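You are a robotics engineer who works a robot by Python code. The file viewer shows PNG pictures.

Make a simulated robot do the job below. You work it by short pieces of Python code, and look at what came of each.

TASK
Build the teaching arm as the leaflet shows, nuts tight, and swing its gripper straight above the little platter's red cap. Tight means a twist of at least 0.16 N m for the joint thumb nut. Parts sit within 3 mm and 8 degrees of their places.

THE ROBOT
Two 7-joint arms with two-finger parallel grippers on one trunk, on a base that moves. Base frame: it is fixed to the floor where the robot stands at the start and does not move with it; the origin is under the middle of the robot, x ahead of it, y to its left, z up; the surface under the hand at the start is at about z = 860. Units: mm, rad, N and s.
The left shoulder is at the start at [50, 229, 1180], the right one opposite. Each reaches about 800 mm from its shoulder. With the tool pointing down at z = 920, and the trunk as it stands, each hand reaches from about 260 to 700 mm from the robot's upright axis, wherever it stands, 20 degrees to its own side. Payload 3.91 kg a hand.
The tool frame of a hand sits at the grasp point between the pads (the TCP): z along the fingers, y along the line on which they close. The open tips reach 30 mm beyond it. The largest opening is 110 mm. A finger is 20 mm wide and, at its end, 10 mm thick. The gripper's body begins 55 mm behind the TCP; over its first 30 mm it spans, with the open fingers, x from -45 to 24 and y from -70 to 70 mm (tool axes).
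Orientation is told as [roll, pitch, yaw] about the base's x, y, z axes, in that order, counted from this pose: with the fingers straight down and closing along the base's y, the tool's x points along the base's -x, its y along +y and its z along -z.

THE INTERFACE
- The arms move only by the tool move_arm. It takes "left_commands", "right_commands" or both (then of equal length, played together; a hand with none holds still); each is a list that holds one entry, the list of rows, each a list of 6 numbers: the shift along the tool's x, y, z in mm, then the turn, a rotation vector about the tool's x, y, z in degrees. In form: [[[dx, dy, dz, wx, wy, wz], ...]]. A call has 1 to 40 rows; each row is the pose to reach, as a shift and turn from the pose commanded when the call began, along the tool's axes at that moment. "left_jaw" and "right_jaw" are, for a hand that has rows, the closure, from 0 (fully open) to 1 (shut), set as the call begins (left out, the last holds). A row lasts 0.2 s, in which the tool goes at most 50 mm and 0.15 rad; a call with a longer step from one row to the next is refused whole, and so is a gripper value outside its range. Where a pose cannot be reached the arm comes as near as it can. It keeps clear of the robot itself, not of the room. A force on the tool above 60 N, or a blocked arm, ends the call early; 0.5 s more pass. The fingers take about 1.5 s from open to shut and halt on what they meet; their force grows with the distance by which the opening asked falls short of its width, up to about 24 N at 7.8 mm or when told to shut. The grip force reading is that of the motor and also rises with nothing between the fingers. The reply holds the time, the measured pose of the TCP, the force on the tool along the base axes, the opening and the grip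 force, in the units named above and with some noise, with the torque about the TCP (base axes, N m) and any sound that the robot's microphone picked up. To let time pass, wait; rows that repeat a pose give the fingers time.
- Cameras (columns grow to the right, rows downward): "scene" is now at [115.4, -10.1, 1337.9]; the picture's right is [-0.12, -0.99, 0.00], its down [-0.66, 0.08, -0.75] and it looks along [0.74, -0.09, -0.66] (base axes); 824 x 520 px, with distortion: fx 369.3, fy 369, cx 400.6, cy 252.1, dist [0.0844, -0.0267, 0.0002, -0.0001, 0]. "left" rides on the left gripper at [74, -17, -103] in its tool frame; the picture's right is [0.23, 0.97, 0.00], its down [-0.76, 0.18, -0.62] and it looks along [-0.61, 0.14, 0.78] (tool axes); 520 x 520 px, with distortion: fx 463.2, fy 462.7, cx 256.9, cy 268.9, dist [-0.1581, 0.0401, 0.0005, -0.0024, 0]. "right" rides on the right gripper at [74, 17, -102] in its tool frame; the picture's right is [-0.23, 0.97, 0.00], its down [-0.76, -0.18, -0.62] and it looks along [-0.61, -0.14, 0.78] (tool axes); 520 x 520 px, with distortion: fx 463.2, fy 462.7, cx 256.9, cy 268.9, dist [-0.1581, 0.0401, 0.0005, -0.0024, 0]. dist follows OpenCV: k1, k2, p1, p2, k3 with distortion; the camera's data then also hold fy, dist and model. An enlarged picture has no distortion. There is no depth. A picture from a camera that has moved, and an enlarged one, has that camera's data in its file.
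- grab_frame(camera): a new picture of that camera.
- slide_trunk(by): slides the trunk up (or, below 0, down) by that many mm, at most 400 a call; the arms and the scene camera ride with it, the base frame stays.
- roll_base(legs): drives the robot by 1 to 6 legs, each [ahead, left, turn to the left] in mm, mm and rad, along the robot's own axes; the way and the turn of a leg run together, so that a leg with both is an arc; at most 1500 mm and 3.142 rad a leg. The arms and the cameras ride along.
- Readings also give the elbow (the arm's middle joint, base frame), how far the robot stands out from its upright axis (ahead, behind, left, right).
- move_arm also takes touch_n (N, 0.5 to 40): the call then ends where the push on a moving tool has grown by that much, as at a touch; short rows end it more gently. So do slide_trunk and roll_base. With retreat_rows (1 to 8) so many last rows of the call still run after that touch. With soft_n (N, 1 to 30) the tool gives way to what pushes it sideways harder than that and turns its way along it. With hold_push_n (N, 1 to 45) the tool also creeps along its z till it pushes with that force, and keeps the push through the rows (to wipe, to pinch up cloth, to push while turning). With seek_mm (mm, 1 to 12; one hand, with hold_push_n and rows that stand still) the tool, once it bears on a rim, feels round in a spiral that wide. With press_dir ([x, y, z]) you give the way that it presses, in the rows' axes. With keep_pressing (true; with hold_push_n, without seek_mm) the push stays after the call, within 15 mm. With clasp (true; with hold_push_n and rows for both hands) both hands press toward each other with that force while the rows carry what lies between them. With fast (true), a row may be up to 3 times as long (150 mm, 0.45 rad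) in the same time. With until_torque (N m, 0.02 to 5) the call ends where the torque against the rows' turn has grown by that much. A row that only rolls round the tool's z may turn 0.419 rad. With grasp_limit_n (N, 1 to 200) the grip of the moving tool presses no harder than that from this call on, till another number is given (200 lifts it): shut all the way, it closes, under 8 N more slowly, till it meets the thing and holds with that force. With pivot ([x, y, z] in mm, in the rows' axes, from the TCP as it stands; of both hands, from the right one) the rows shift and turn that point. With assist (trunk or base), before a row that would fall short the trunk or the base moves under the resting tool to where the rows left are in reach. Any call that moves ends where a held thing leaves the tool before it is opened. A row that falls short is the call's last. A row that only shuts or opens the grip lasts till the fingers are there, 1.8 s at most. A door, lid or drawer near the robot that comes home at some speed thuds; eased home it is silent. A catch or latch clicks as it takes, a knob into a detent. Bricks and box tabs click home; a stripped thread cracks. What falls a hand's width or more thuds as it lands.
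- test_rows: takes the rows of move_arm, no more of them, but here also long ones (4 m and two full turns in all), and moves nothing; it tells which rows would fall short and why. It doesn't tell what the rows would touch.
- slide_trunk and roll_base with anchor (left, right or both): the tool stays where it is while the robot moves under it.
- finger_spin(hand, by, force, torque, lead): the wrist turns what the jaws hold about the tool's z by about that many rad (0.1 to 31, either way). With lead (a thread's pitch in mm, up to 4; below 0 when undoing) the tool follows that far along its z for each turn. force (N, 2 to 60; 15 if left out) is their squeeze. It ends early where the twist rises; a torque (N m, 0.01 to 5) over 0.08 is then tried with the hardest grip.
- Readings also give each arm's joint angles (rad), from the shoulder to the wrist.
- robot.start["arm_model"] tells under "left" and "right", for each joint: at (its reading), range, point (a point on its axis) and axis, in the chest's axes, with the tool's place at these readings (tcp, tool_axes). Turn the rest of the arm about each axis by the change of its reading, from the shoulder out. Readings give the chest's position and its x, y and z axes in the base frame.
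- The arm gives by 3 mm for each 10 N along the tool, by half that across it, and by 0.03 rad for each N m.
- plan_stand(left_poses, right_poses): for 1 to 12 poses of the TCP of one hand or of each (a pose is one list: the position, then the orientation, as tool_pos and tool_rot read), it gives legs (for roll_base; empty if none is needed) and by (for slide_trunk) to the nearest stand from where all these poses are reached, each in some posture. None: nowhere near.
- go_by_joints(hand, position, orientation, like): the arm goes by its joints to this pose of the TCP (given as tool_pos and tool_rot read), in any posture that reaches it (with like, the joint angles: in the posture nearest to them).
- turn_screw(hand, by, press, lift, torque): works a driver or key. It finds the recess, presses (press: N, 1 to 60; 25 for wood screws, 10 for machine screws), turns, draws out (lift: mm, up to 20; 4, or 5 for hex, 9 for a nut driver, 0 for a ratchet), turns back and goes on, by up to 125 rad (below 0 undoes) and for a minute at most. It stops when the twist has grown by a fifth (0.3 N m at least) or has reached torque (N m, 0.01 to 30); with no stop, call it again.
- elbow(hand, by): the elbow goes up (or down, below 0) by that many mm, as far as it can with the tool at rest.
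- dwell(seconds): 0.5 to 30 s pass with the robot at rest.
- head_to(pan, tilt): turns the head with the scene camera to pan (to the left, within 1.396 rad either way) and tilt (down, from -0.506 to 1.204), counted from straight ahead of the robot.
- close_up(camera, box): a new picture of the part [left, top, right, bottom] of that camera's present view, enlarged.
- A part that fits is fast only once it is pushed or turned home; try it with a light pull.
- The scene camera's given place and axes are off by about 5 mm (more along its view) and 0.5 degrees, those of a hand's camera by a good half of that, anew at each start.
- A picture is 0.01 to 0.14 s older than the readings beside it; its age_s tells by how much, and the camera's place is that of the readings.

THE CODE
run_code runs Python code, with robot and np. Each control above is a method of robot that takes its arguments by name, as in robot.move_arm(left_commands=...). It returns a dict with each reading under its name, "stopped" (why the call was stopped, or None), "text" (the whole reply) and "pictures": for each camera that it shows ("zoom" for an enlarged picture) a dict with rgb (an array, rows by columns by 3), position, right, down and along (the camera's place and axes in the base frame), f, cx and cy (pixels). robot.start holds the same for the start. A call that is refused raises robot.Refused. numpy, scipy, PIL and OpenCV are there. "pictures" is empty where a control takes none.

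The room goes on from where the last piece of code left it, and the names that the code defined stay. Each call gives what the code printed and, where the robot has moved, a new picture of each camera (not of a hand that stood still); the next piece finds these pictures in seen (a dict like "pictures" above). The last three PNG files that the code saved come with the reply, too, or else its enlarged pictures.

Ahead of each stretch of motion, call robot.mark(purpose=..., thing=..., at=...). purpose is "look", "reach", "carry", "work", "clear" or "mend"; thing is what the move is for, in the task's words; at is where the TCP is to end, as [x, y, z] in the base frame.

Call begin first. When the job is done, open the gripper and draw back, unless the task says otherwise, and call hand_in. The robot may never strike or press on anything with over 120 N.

Request:
begin()

```text
The code runs in /workdir/runs/start0.
time: 0.0
left_tool_pos: [387.5, 154.3, 1179.4]
left_tool_rot: [-0.001, -0.001, 0.002]
left_force: [0.0, -0.1, -0.5]
left_wrist_torque: [-0.01, 0.04, -0.02]
left_width: 110.0
left_grasp_force: 0.0
left_joint angles: [1.77, 0.675, -1.18, 1.873, -1.244, 2.004, -1.84]
left_elbow: [299.0, 406.8, 1240.4]
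right_tool_pos: [375.3, -182.5, 1118.5]
right_tool_rot: [-0.001, -0.001, 0.001]
right_force: [-0.9, -0.4, 0.3]
right_wrist_torque: [-0.01, 0.01, 0.0]
right_width: 110.1
right_grasp_force: 0.0
right_joint angles: [1.517, 0.789, -1.056, 2.046, -1.375, 2.011, -1.85]
right_elbow: [279.3, -438.1, 1178.5]
trunk travel left (down, up): [-400.0, 103.0]
robot x, y, heading: [1.3, 0.8, 0.0]
stands out: [432.0, 295.0, 476.0, 506.0]
chest position: [0.6, 0.4, 1180.2]
chest axes: [[1.0, 0.0, 0.0], [0.0, 1.0, 0.0], [0.0, 0.0, 1.0]]
head pan, tilt: [-0.117, 0.724]
at 0 s; pictures: scene, right, left
```

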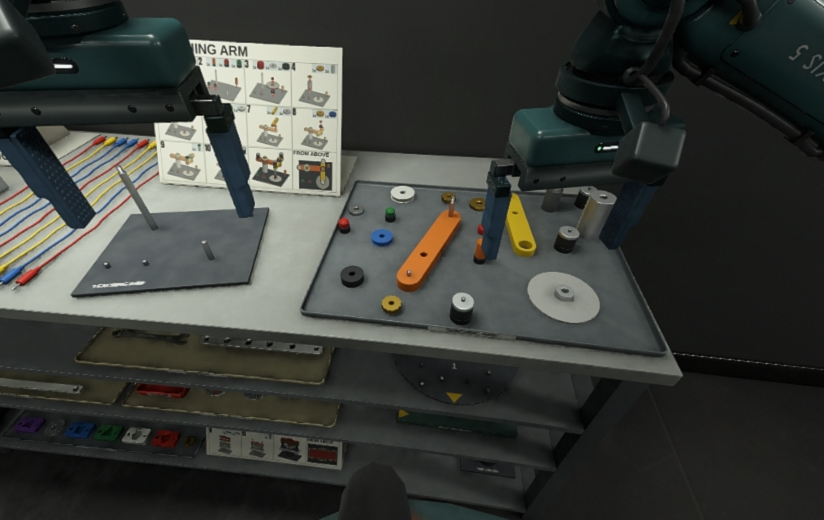

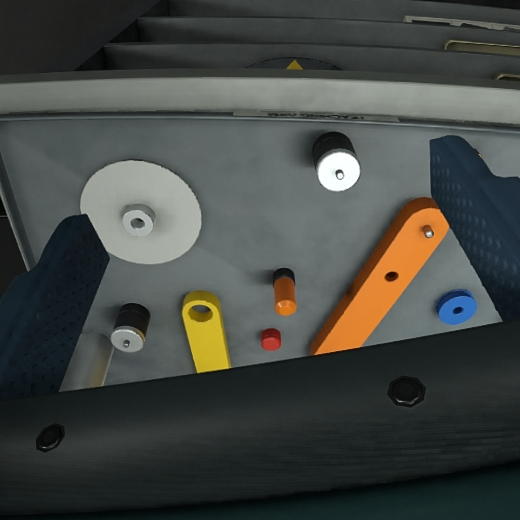

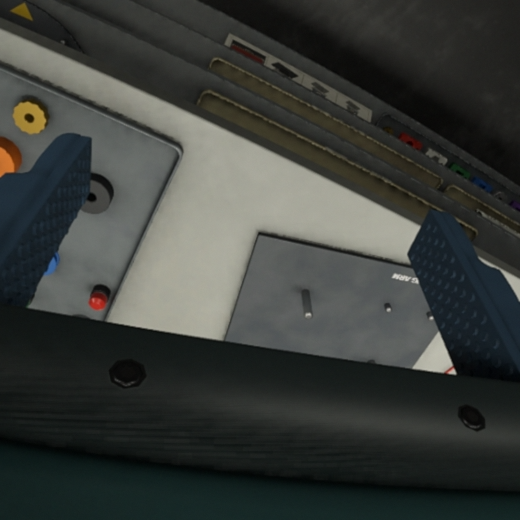

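```python
from PIL import Image
import cv2
print(robot.start.keys())
print(robot.start['arm_model'])
def save(p,name):
    Image.fromarray(p['rgb']).save(name)
r=robot.close_up(camera='scene',box=[150,35,350,200])
print({k:v for k,v in r['pictures']['zoom'].items() if k!='rgb'}, r['pictures']['zoom']['rgb'].shape)
save(r['pictures']['zoom'],'a.png')
r=robot.close_up(camera='scene',box=[300,165,500,330])
save(r['pictures']['zoom'],'b.png')
r=robot.close_up(camera='scene',box=[460,165,680,350])
save(r['pictures']['zoom'],'c.png')
```

```text
dict_keys(['stopped', 'text', 'time', 'left_tool_pos', 'left_tool_rot', 'left_force', 'left_wrist_torque', 'left_width', 'left_grasp_force', 'left_joint angles', 'left_elbow', 'right_tool_pos', 'right_tool_rot', 'right_force', 'right_wrist_torque', 'right_width', 'right_grasp_force', 'right_joint angles', 'right_elbow', 'trunk travel left (down, up)', 'robot x, y, heading', 'stands out', 'chest position', 'chest axes', 'head pan, tilt', 'pictures', 'arm_model'])
{'left': {'at': [1.76994, 0.67492, -1.18002, 1.87221, -1.2439, 2.00364, -1.83958], 'range': [[-1.15192, 2.96706], [-0.40143, 2.56563], [-2.56563, 2.56563], [0.03491, 2.51327], [-2.86234, 2.86234], [-2.00713, 2.00713], [-3.00197, 3.00197]], 'point': [[50.0, 164.6, 0.0], [50.0, 229.0, 0.0], [121.2, 287.1, 14.4], [297.1, 408.3, 57.7], [337.8, 331.9, 103.8], [387.1, 153.5, 189.5], [387.1, 153.5, 134.5]], 'axis': [[0.0, -1.0, 0.0], [-0.1979, 0.0, 0.9802], [-0.7653, -0.6249, -0.1545], [0.4163, -0.2974, -0.8592], [-0.2416, 0.8748, -0.4199], [0.9638, 0.2667, 0.0009], [-0.001, 0.0002, 1.0]], 'slides': [False, False, False, False, False, False, False], 'tcp': [387.3, 153.4, -0.5], 'tool_axes': [[-1.0, -0.0011, -0.001], [-0.0011, 1.0, -0.0002], [0.001, -0.0002, -1.0]]}, 'right': {'at': [1.51704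, 0.78837, -1.05575, 2.04605, -1.3748, 2.00992, -1.84987], 'range': [[-1.15192, 2.96706], [-0.40143, 2.56563], [-2.56563, 2.56563], [0.03491, 2.51327], [-2.86234, 2.86234], [-2.00713, 2.00713], [-3.00197, 3.00197]], 'point': [[50.0, -164.6, 0.0], [50.0, -229.0, 0.0], [115.5, -295.0, -3.5], [281.1, -436.6, -2.6], [323.4, -360.1, 41.8], [374.3, -182.6, 128.5], [374.3, -182.6, 73.5]], 'axis': [[0.0, -1.0, 0.0], [-0.0537, 0.0, -0.9986], [0.704, -0.7092, -0.0379], [-0.3021, -0.3473, 0.8878], [0.2495, 0.87, 0.4252], [-0.9613, 0.2757, 0.0], [0.0, 0.0, -1.0]], 'slides': [False, False, False, False, False, False, False], 'tcp': [374.3, -182.6, -61.5], 'tool_axes': [[-1.0, 0.0003, 0.0], [0.0003, 1.0, 0.0], [0.0, 0.0, -1.0]]}}
{'position': array([ 115.4,  -10.1, 1337.9]), 'right': array([-0.1167, -0.9932,  0.    ]), 'down': array([-0.6586,  0.0774, -0.7485]), 'along': array([ 0.7434, -0.0873, -0.6632]), 'f': 1184.7, 'cx': 880.3, 'cy': 679.5, 'age_s': 0.022} (517, 824, 3)
at 0 s; pictures: a.png, b.png, c.png
```

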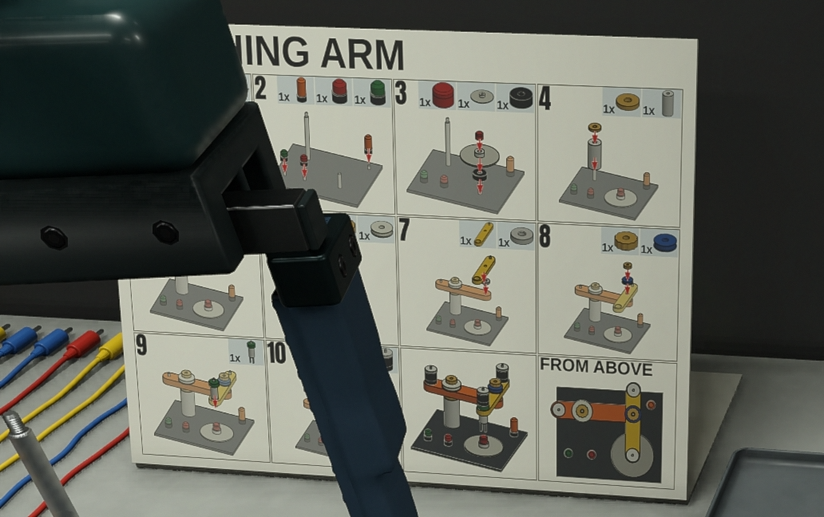

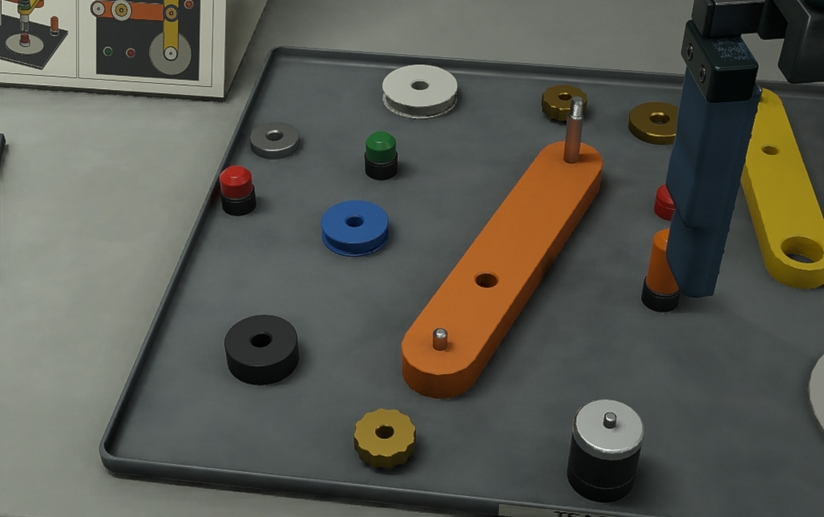

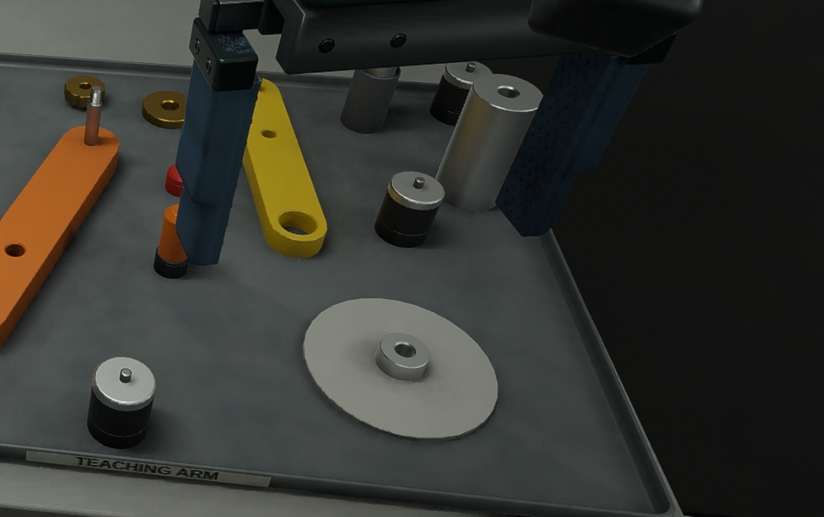

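```python
def zoom(box,name,cam='scene'):
    r=robot.close_up(camera=cam,box=box)
    p=r['pictures']['zoom']
    save(p,name)
    return p
p=zoom([205,50,345,110],'a.png')
p=zoom([205,95,345,155],'b.png')
p=zoom([205,135,345,200],'c.png')
print(p['f'],p['rgb'].shape)
```

```text
2232.2 (517, 824, 3)
at 0 s; pictures: a.png, b.png, c.png
```

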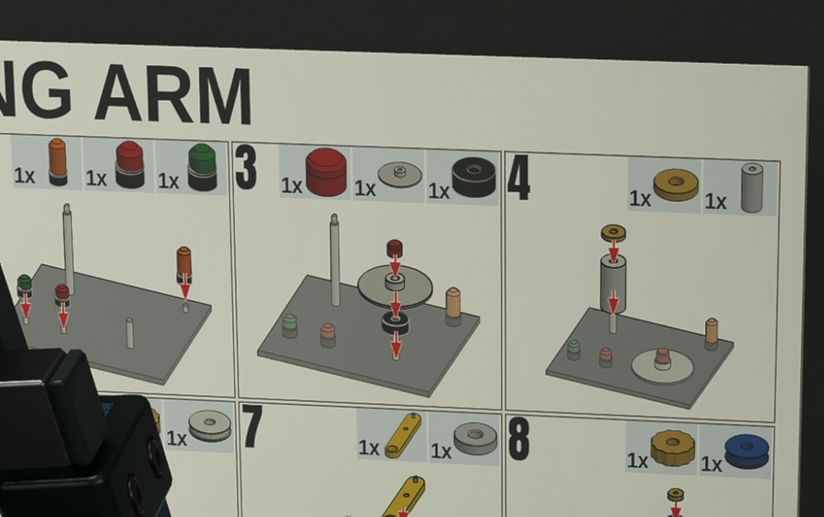

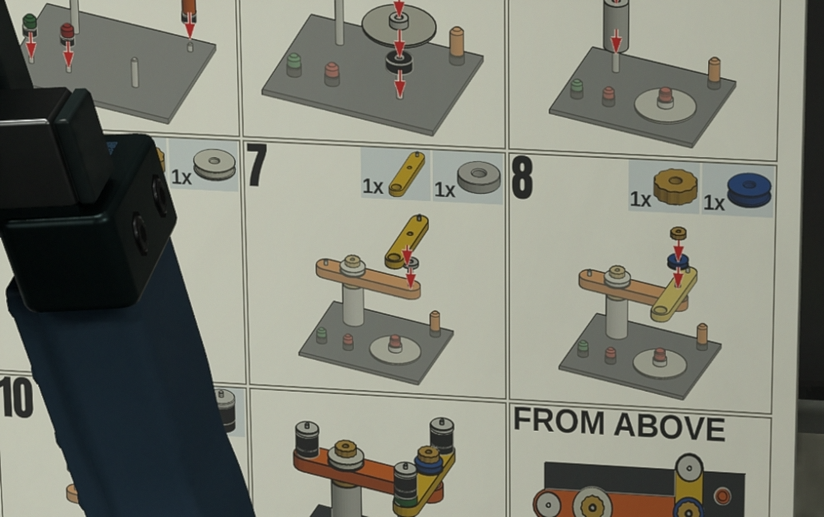

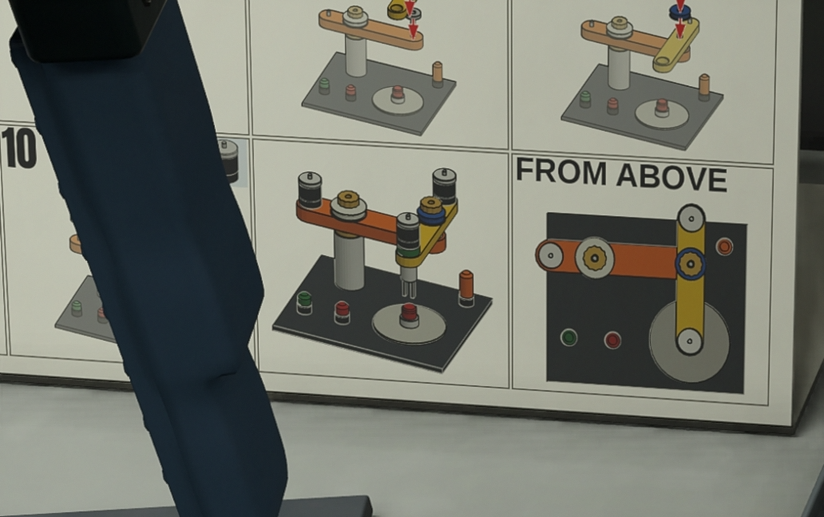

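```python
from scipy.spatial.transform import Rotation as Rot
S0=robot.start['pictures']
print({k:v for k,v in S0['scene'].items() if k!='rgb'})
print({k:v for k,v in S0['right'].items() if k!='rgb'})
def ray(p,u,v):
    f=p['f']; fy=p.get('fy',f)
    if p.get('dist') is not None:
        K=np.array([[f,0,p['cx']],[0,fy,p['cy']],[0,0,1]],float)
        xy=cv2.undistortPointsIter(np.array([[[u,v]]],float),K,np.array(p['dist'],float),None,None,(cv2.TERM_CRITERIA_COUNT|cv2.TERM_CRITERIA_EPS,50,1e-9))[0,0]
    else:
        xy=np.array([(u-p['cx'])/f,(v-p['cy'])/fy])
    d=np.array(p['right'])*xy[0]+np.array(p['down'])*xy[1]+np.array(p['along'])
    return np.array(p['position'],float),d/np.linalg.norm(d)
def onz(p,u,v,z):
    o,d=ray(p,u,v); return o+d*(z-o[2])/d[2]
def proj(p,X):
    X=np.atleast_2d(np.array(X,float))-np.array(p['position'])
    c=np.stack([X@np.array(p['right']),X@np.array(p['down']),X@np.array(p['along'])],1)
    f=p['f']; fy=p.get('fy',f)
    K=np.array([[f,0,p['cx']],[0,fy,p['cy']],[0,0,1]],float)
    D=np.array(p['dist'],float) if p.get('dist') is not None else np.zeros(5)
    uv,_=cv2.projectPoints(c,np.zeros(3),np.zeros(3),K,D)
    return uv[:,0,:].squeeze()
def tri(obs):
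    A=np.zeros((3,3));b=np.zeros(3);L=[]
    for p,u,v in obs:
        o,d=ray(p,u,v);M=np.eye(3)-np.outer(d,d);A+=M;b+=M@o;L.append((o,M))
    X=np.linalg.solve(A,b)
    return X,[round(float(np.linalg.norm(M@(X-o))),2) for o,M in L]
np.set_printoptions(precision=2,suppress=True,linewidth=150)
sc=S0['scene']
for n,(u,v) in dict(pl1=(72,296),pl2=(249,283),pl3=(269,208),pl4=(133,213),post=(154,228),pin=(211,259),g=(107,267),r=(146,265),leafL=(160,184),leafR=(340,196),tray1=(302,313),tray2=(668,353),tray3=(356,182),tedge1=(0,311),tedge2=(683,376)).items():
    print(n,onz(sc,u,v,864))
print(tri([(sc,463,299),(S0['right'],340,174)]))
print(tri([(sc,565,292),(S0['right'],138,222)]))
print(tri([(sc,382,236),(S0['right'],458,310)]))
print(tri([(sc,423,254),(S0['right'],392,276)]))
print(tri([(sc,391,303),(S0['left'],29,118)]))
print(tri([(sc,351,274),(S0['left'],92,197)]))
```

```text
{'position': array([ 115.4,  -10.1, 1337.9]), 'right': array([-0.1167, -0.9932,  0.    ]), 'down': array([-0.6586,  0.0774, -0.7485]), 'along': array([ 0.7434, -0.0873, -0.6632]), 'f': 369.3, 'cx': 400.6, 'cy': 252.1, 'fy': 369.0, 'dist': array([ 0.0844, -0.0267,  0.0002, -0.0001,  0.    ]), 'model': 'radial', 'age_s': 0.022}
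{'position': array([ 301.9, -164.6, 1222.2]), 'right': array([2.277e-01, 9.738e-01, 6.000e-04]), 'down': array([ 0.762 , -0.1786,  0.6225]), 'along': array([ 0.6062, -0.1412, -0.7827]), 'f': 463.2, 'cx': 256.9, 'cy': 268.9, 'fy': 462.7, 'dist': array([-0.1581,  0.0401,  0.0005, -0.0024,  0.    ]), 'model': 'radial', 'age_s': 0.027}
pl1 [601.79 474.42 864.  ]
pl2 [596.67 199.89 864.  ]
pl3 [826.51 198.98 864.  ]
pl4 [836.5  474.39 864.  ]
post [777.88 413.97 864.  ]
pin [668.57 279.82 864.  ]
g [667.98 451.76 864.  ]
r [665.43 388.04 864.  ]
leafL [952.67 461.04 864.  ]
leafR [858.49  44.45 864.  ]
tray1 [517.38 103.54 864.  ]
tray2 [ 384.64 -428.48  864.  ]
tray3 [916.81   5.81 864.  ]
tedge1 [581.97 564.52 864.  ]
tedge2 [ 349.15 -424.51  864.  ]
(array([ 457.74, -141.18,  932.27]), [0.32, 0.32])
(array([ 471.6 , -302.45,  913.94]), [1.58, 1.58])
(array([651.28, -38.78, 900.26]), [2.65, 2.65])
(array([ 582.01, -104.99,  910.01]), [2.55, 2.55])
(array([502.51, -37.99, 881.07]), [3.71, 3.71])
(array([573.79,  24.33, 883.54]), [3.55, 3.55])
at 0 s; pictures: none, as the robot has not moved
```

```python
R0=np.diag([-1.,1,-1])
def Rt(rpy): return Rot.from_euler('xyz',rpy).as_matrix()@R0
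def rpy_of(R): return Rot.from_matrix(R@R0).as_euler('xyz')
ST={'r':robot.start}
def upd(r):
    if 'right_tool_pos' in r: ST['r']=r
    return r
def pose(h):
    r=ST['r']; return np.array(r[h+'_tool_pos'],float),Rt(r[h+'_tool_rot'])
from scipy.spatial.transform import Slerp
def path_rows(p0,Ra,wps,vmax=40,wmax=0.12,blend=25,ease=True):
    # wps: list of (pos,R); smooth path with rounded corners
    P=[p0]+[np.array(w[0],float) for w in wps]; RR=[Ra]+[w[1] for w in wps]
    cost=[0]
    for i in range(1,len(P)):
        a=np.linalg.norm(Rot.from_matrix(RR[i-1].T@RR[i]).as_rotvec())
        cost.append(cost[-1]+max(np.linalg.norm(P[i]-P[i-1])/vmax,a/wmax,1e-6))
    cost=np.array(cost);P=np.array(P)
    sl=Slerp(cost,Rot.from_matrix(np.array(RR)))
    T=cost[-1]
    def pos(s):
        x=np.array([np.interp(s,cost,P[:,k]) for k in range(3)])
        for i in range(1,len(P)-1):
            l1=np.linalg.norm(P[i]-P[i-1]);l2=np.linalg.norm(P[i+1]-P[i])
            if l1<1e-6 or l2<1e-6: continue
            b=min(blend,l1/2,l2/2)
            s1=cost[i]-b/l1*(cost[i]-cost[i-1]); s2=cost[i]+b/l2*(cost[i+1]-cost[i])
            if s1<s<s2:
                t=(s-s1)/(s2-s1)
                A=P[i]+(P[i-1]-P[i])*b/l1; B=P[i]+(P[i+1]-P[i])*b/l2
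                x=(1-t)**2*A+2*t*(1-t)*P[i]+t*t*B
        return x
    if ease:
        n=max(2,int(np.ceil(T))+2)
        w=np.ones(n); 
        if n>=5: w[0]=0.45;w[-1]=0.25;w[-2]=0.6;w[1]=0.85
        elif n>=3: w[0]=0.7;w[-1]=0.45
    else:
        n=max(1,int(np.ceil(T))); w=np.ones(n)
    ss=np.cumsum(w)/w.sum()*T; ss=np.minimum(ss,T)
    rows=[]
    for s in ss:
        rows.append(list(Ra.T@(pos(s)-p0))+list(Rot.from_matrix(Ra.T@sl(s).as_matrix()).as_rotvec(degrees=True)))
    return [[float(x) for x in r] for r in rows]
def brief(r,h=None):
    for hh in ([h] if h else ['left','right']):
        print(hh,'pos',r[hh+'_tool_pos'],'rot',r[hh+'_tool_rot'],'F',r[hh+'_force'],'T',r[hh+'_wrist_torque'],'w',r[hh+'_width'],'g',r[hh+'_grasp_force'])
    if r.get('stopped'): print('STOPPED',r['stopped'])
def go(h,wps,jaw=None,test=False,vmax=40,wmax=0.12,blend=25,ease=True,hold=0,quiet=False,**kw):
    p0,Ra=pose(h)
    rows=path_rows(p0,Ra,wps,vmax,wmax,blend,ease)
    rows+= [rows[-1]]*hold
    a={h+'_commands':[rows]}
    if test:
        r=robot.test_rows(**a); print(len(rows),r['text']); return r
    if jaw is not None: a[h+'_jaw']=float(jaw)
    r=upd(robot.move_arm(**a,**kw))
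    if not quiet: brief(r,h)
    return r
def Ry(deg): return Rt([0,0,np.radians(deg)])
go('left',[([370,430,1180],Ry(0))],test=True)
robot.mark(purpose='look',thing='leaflet',at=[370,430,1180])
r=go('left',[([370,430,1180],Ry(0))])
print(r['text'])
p=zoom([150,35,350,200],'a.png')
```

```text
9 every row is in reach
left pos [369.7, 429.3, 1178.8] rot [-0.003, 0.001, 0.002] F [0.5, -0.7, -0.9] T [0.02, 0.01, -0.04] w 110.0 g 0.1
time: 2.3
left_tool_pos: [369.7, 429.3, 1178.8]
left_tool_rot: [-0.003, 0.001, 0.002]
left_force: [0.5, -0.7, -0.9]
left_wrist_torque: [0.02, 0.01, -0.04]
left_width: 110.0
left_grasp_force: 0.1
left_joint angles: [2.307, 1.349, -1.812, 1.754, -1.314, 2.009, -2.697]
left_elbow: [116.6, 525.5, 1235.4]
right_tool_pos: [375.4, -182.4, 1118.4]
right_tool_rot: [-0.001, -0.001, 0.001]
right_force: [0.2, 0.0, -0.2]
right_wrist_torque: [0.03, -0.03, -0.01]
right_width: 110.1
right_grasp_force: 0.1
right_joint angles: [1.513, 0.791, -1.058, 2.049, -1.379, 2.007, -1.85]
right_elbow: [282.8, -438.0, 1179.8]
left joints allow a turn about the tool's z of: [0.175, -5.585]
trunk travel left (down, up): [-400.0, 103.0]
robot x, y, heading: [1.3, 0.8, 0.0]
stands out: [419.0, 295.0, 587.0, 506.0]
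chest position: [-1.0, -0.7, 1181.3]
chest axes: [[1.0, 0.0, 0.0], [0.0, 1.0, 0.0], [0.0, 0.0, 1.0]]
head pan, tilt: [-0.117, 0.724]
at 2 s; pictures: scene, left, a.png
```

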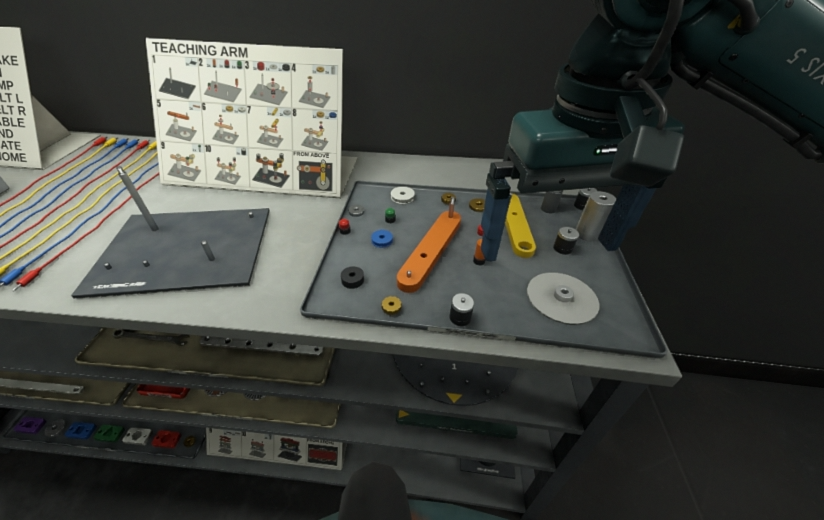

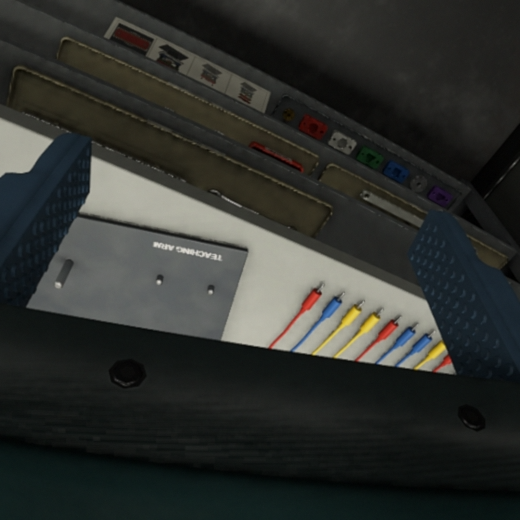

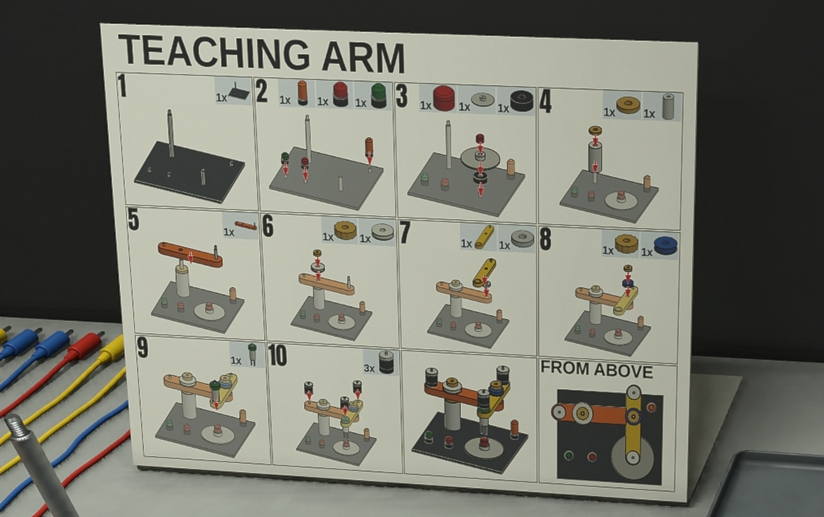

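```python
A1=seen['scene']; L1=seen['left']; L0=S0['left']; Rr0=S0['right']
def zoomup(box,name,cam='scene',k=1.6):
    p=robot.close_up(camera=cam,box=box)['pictures']['zoom']
    im=Image.fromarray(p['rgb']); im=im.resize((int(im.width*k),int(im.height*k)),Image.LANCZOS); im.save(name)
    return p
zoomup([150,50,250,105],'a.png')
zoomup([150,95,250,150],'b.png')
zoomup([155,135,255,190],'c.png')
```

```text
at 2 s; pictures: a.png, b.png, c.png
```

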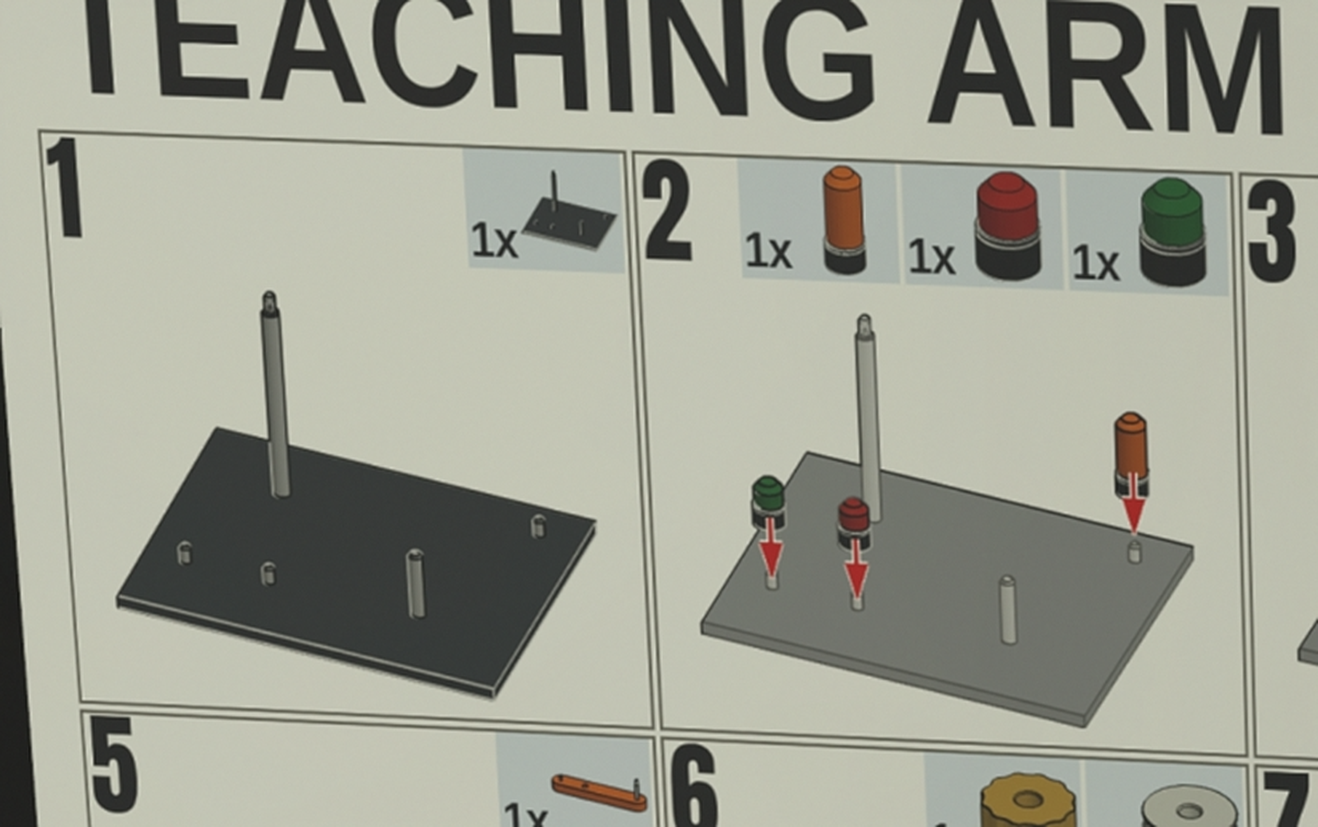

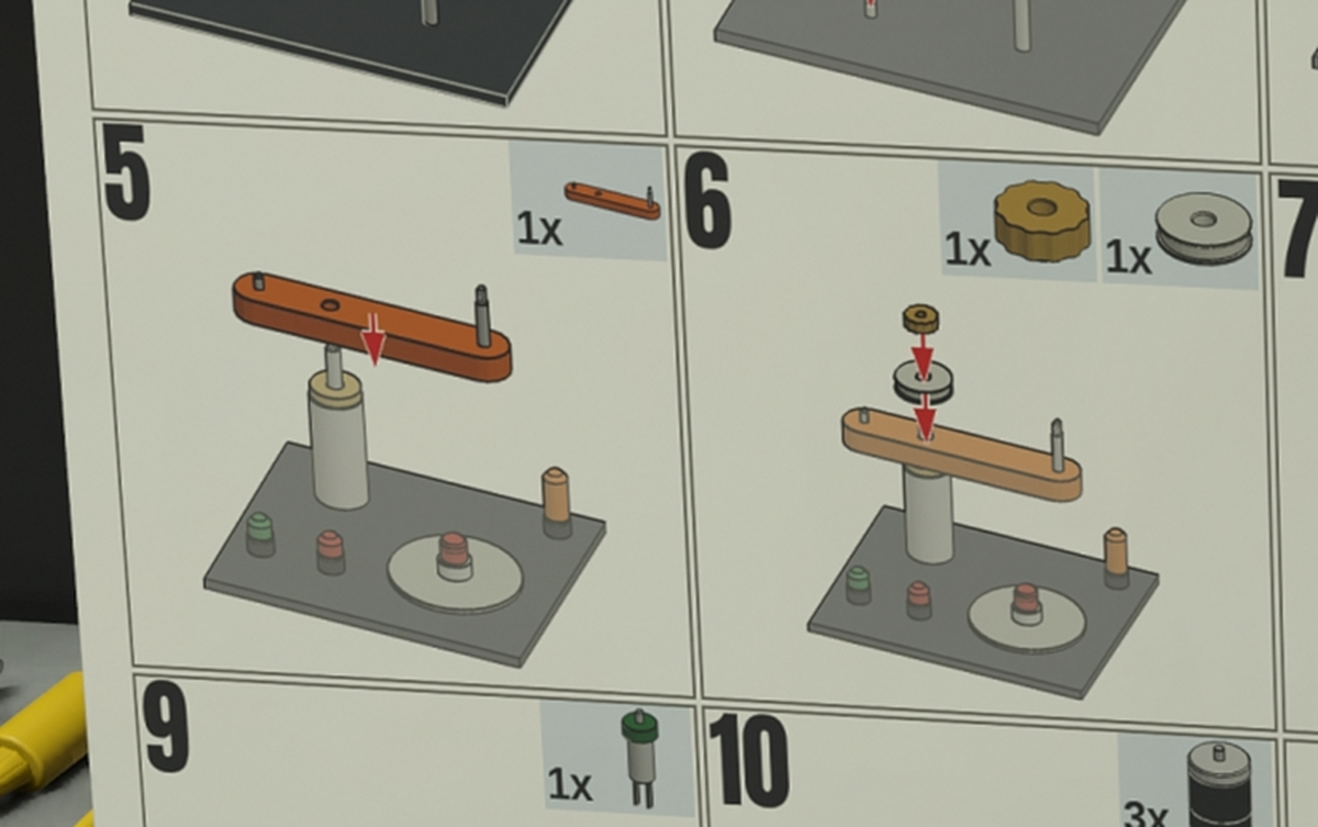

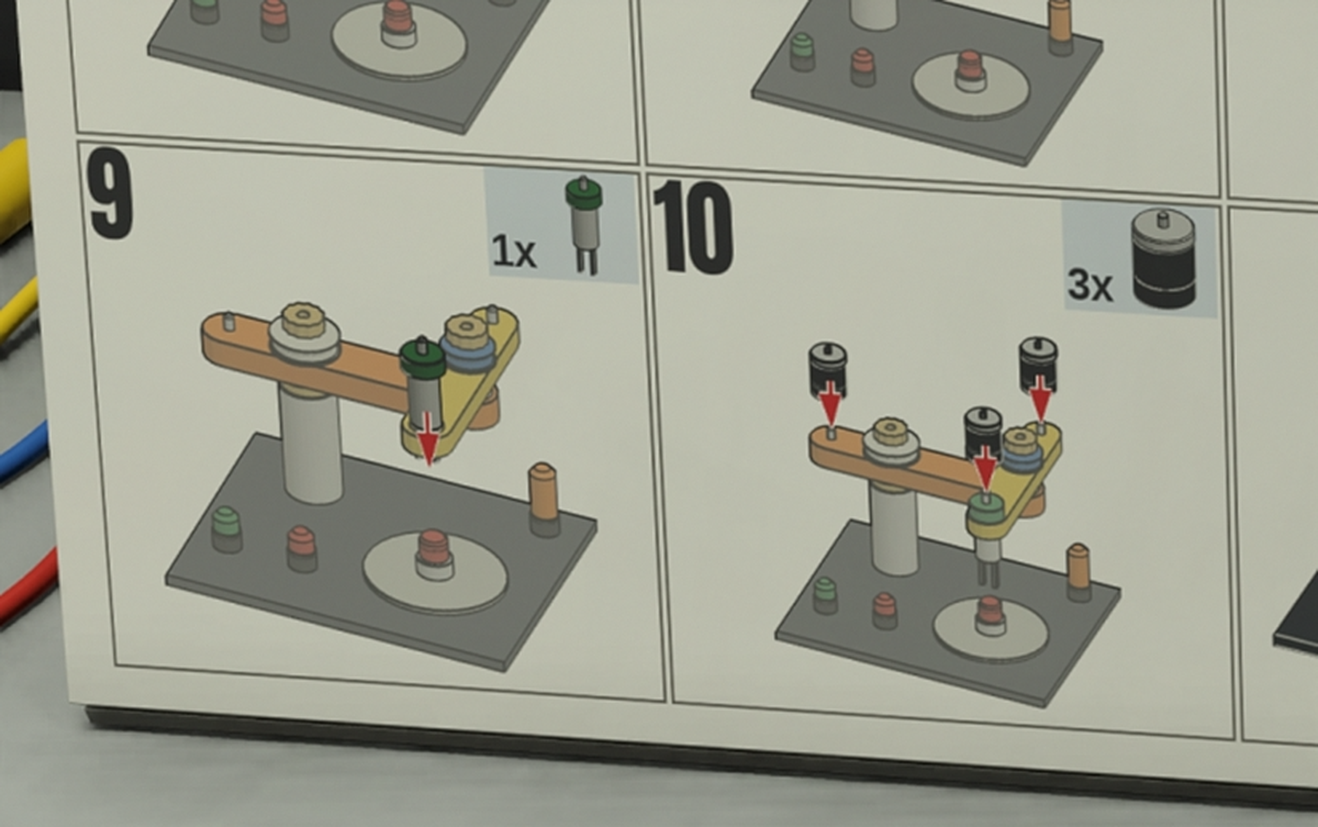

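```python
zoomup([245,55,340,110],'a.png')
zoomup([245,100,340,155],'b.png')
zoomup([245,143,340,198],'c.png')
```

```text
at 2 s; pictures: a.png, b.png, c.png
```

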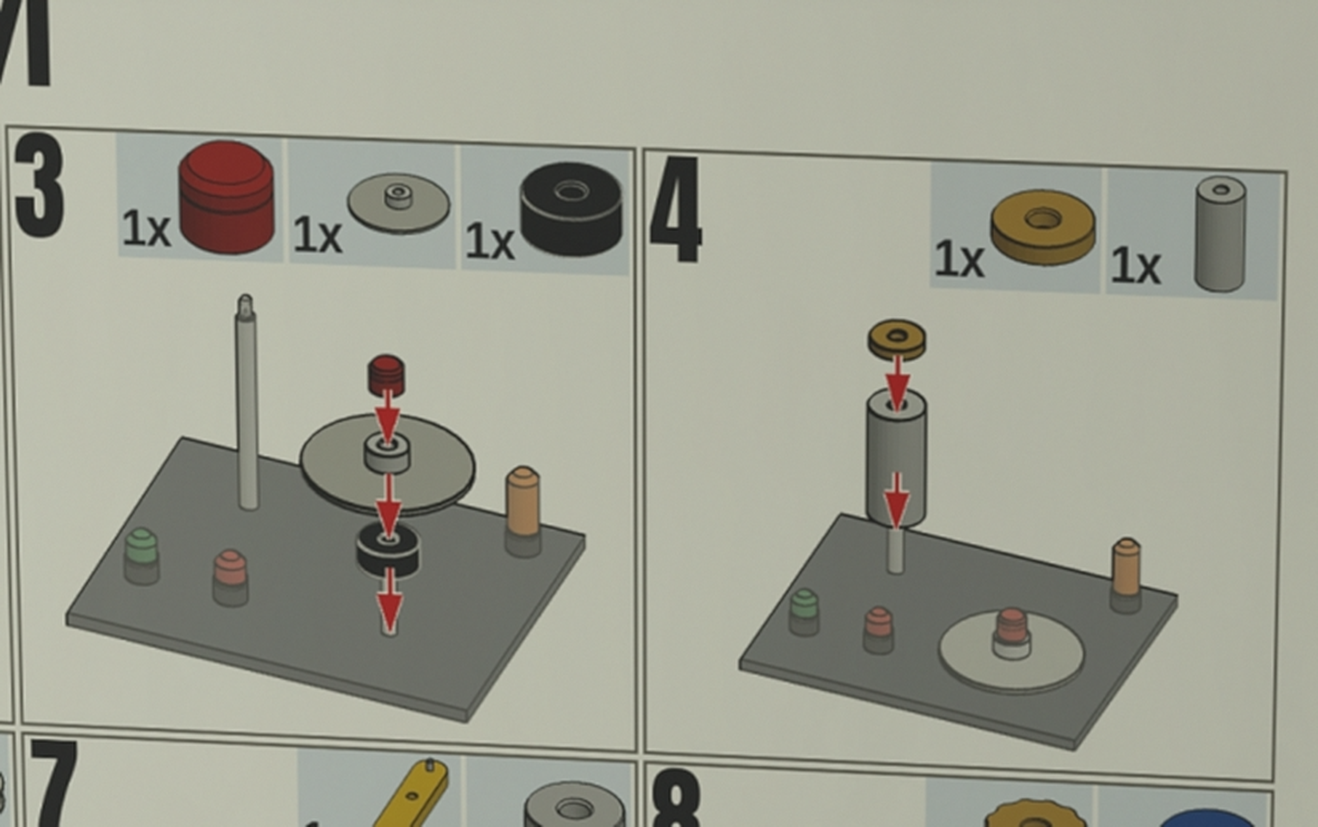

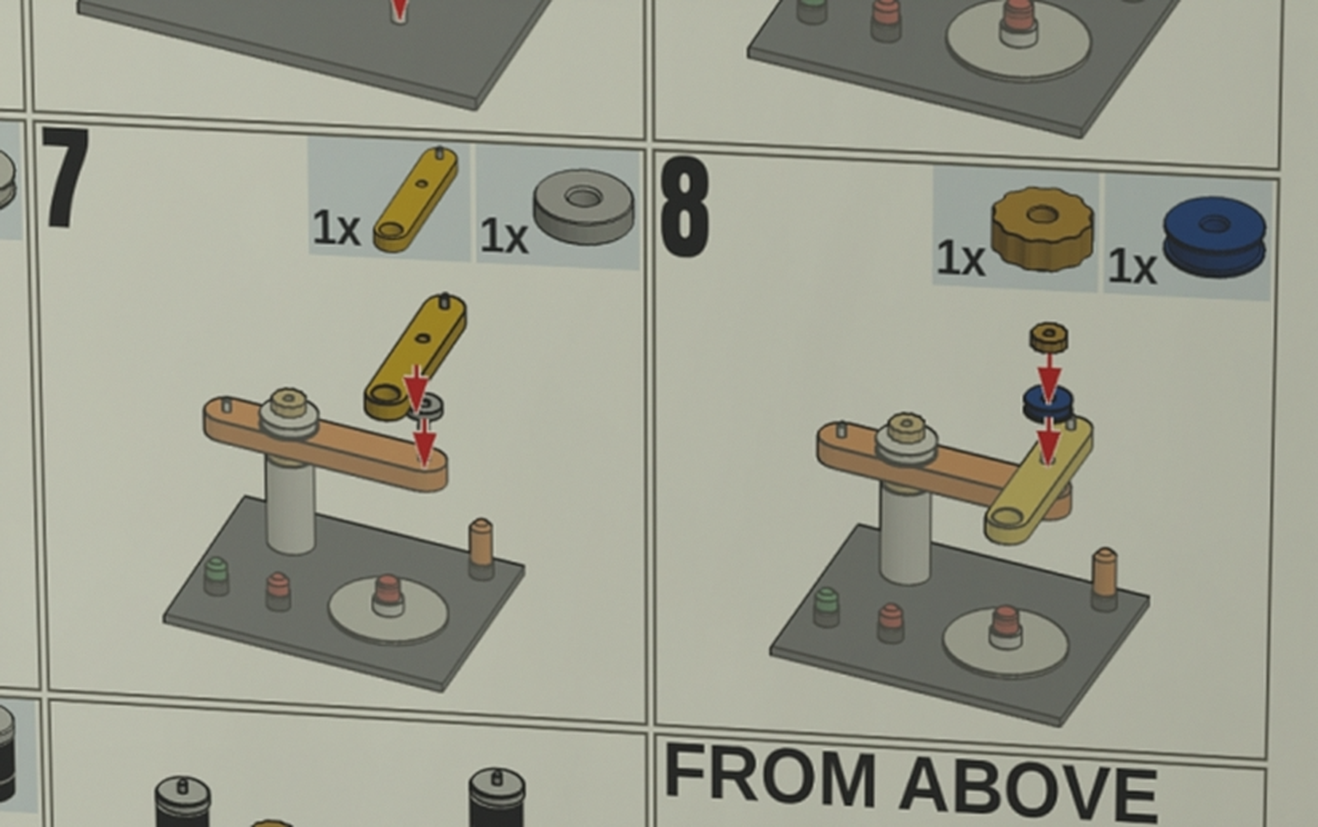

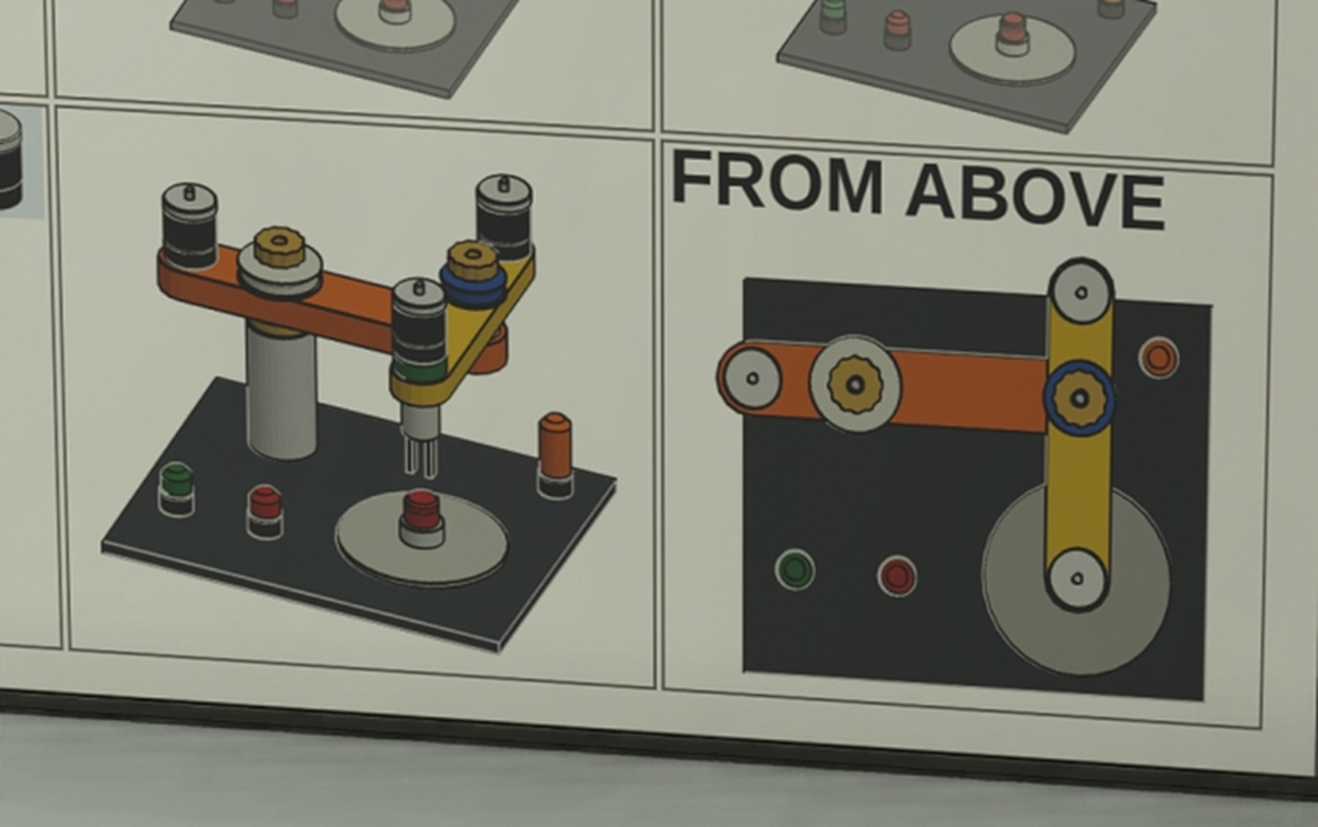

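```python
Z1=zoomup([60,155,280,305],'a.png')
Z2=zoomup([500,170,640,270],'b.png')
Z3=zoomup([330,175,490,275],'c.png')
```

```text
at 2 s; pictures: a.png, b.png, c.png
```

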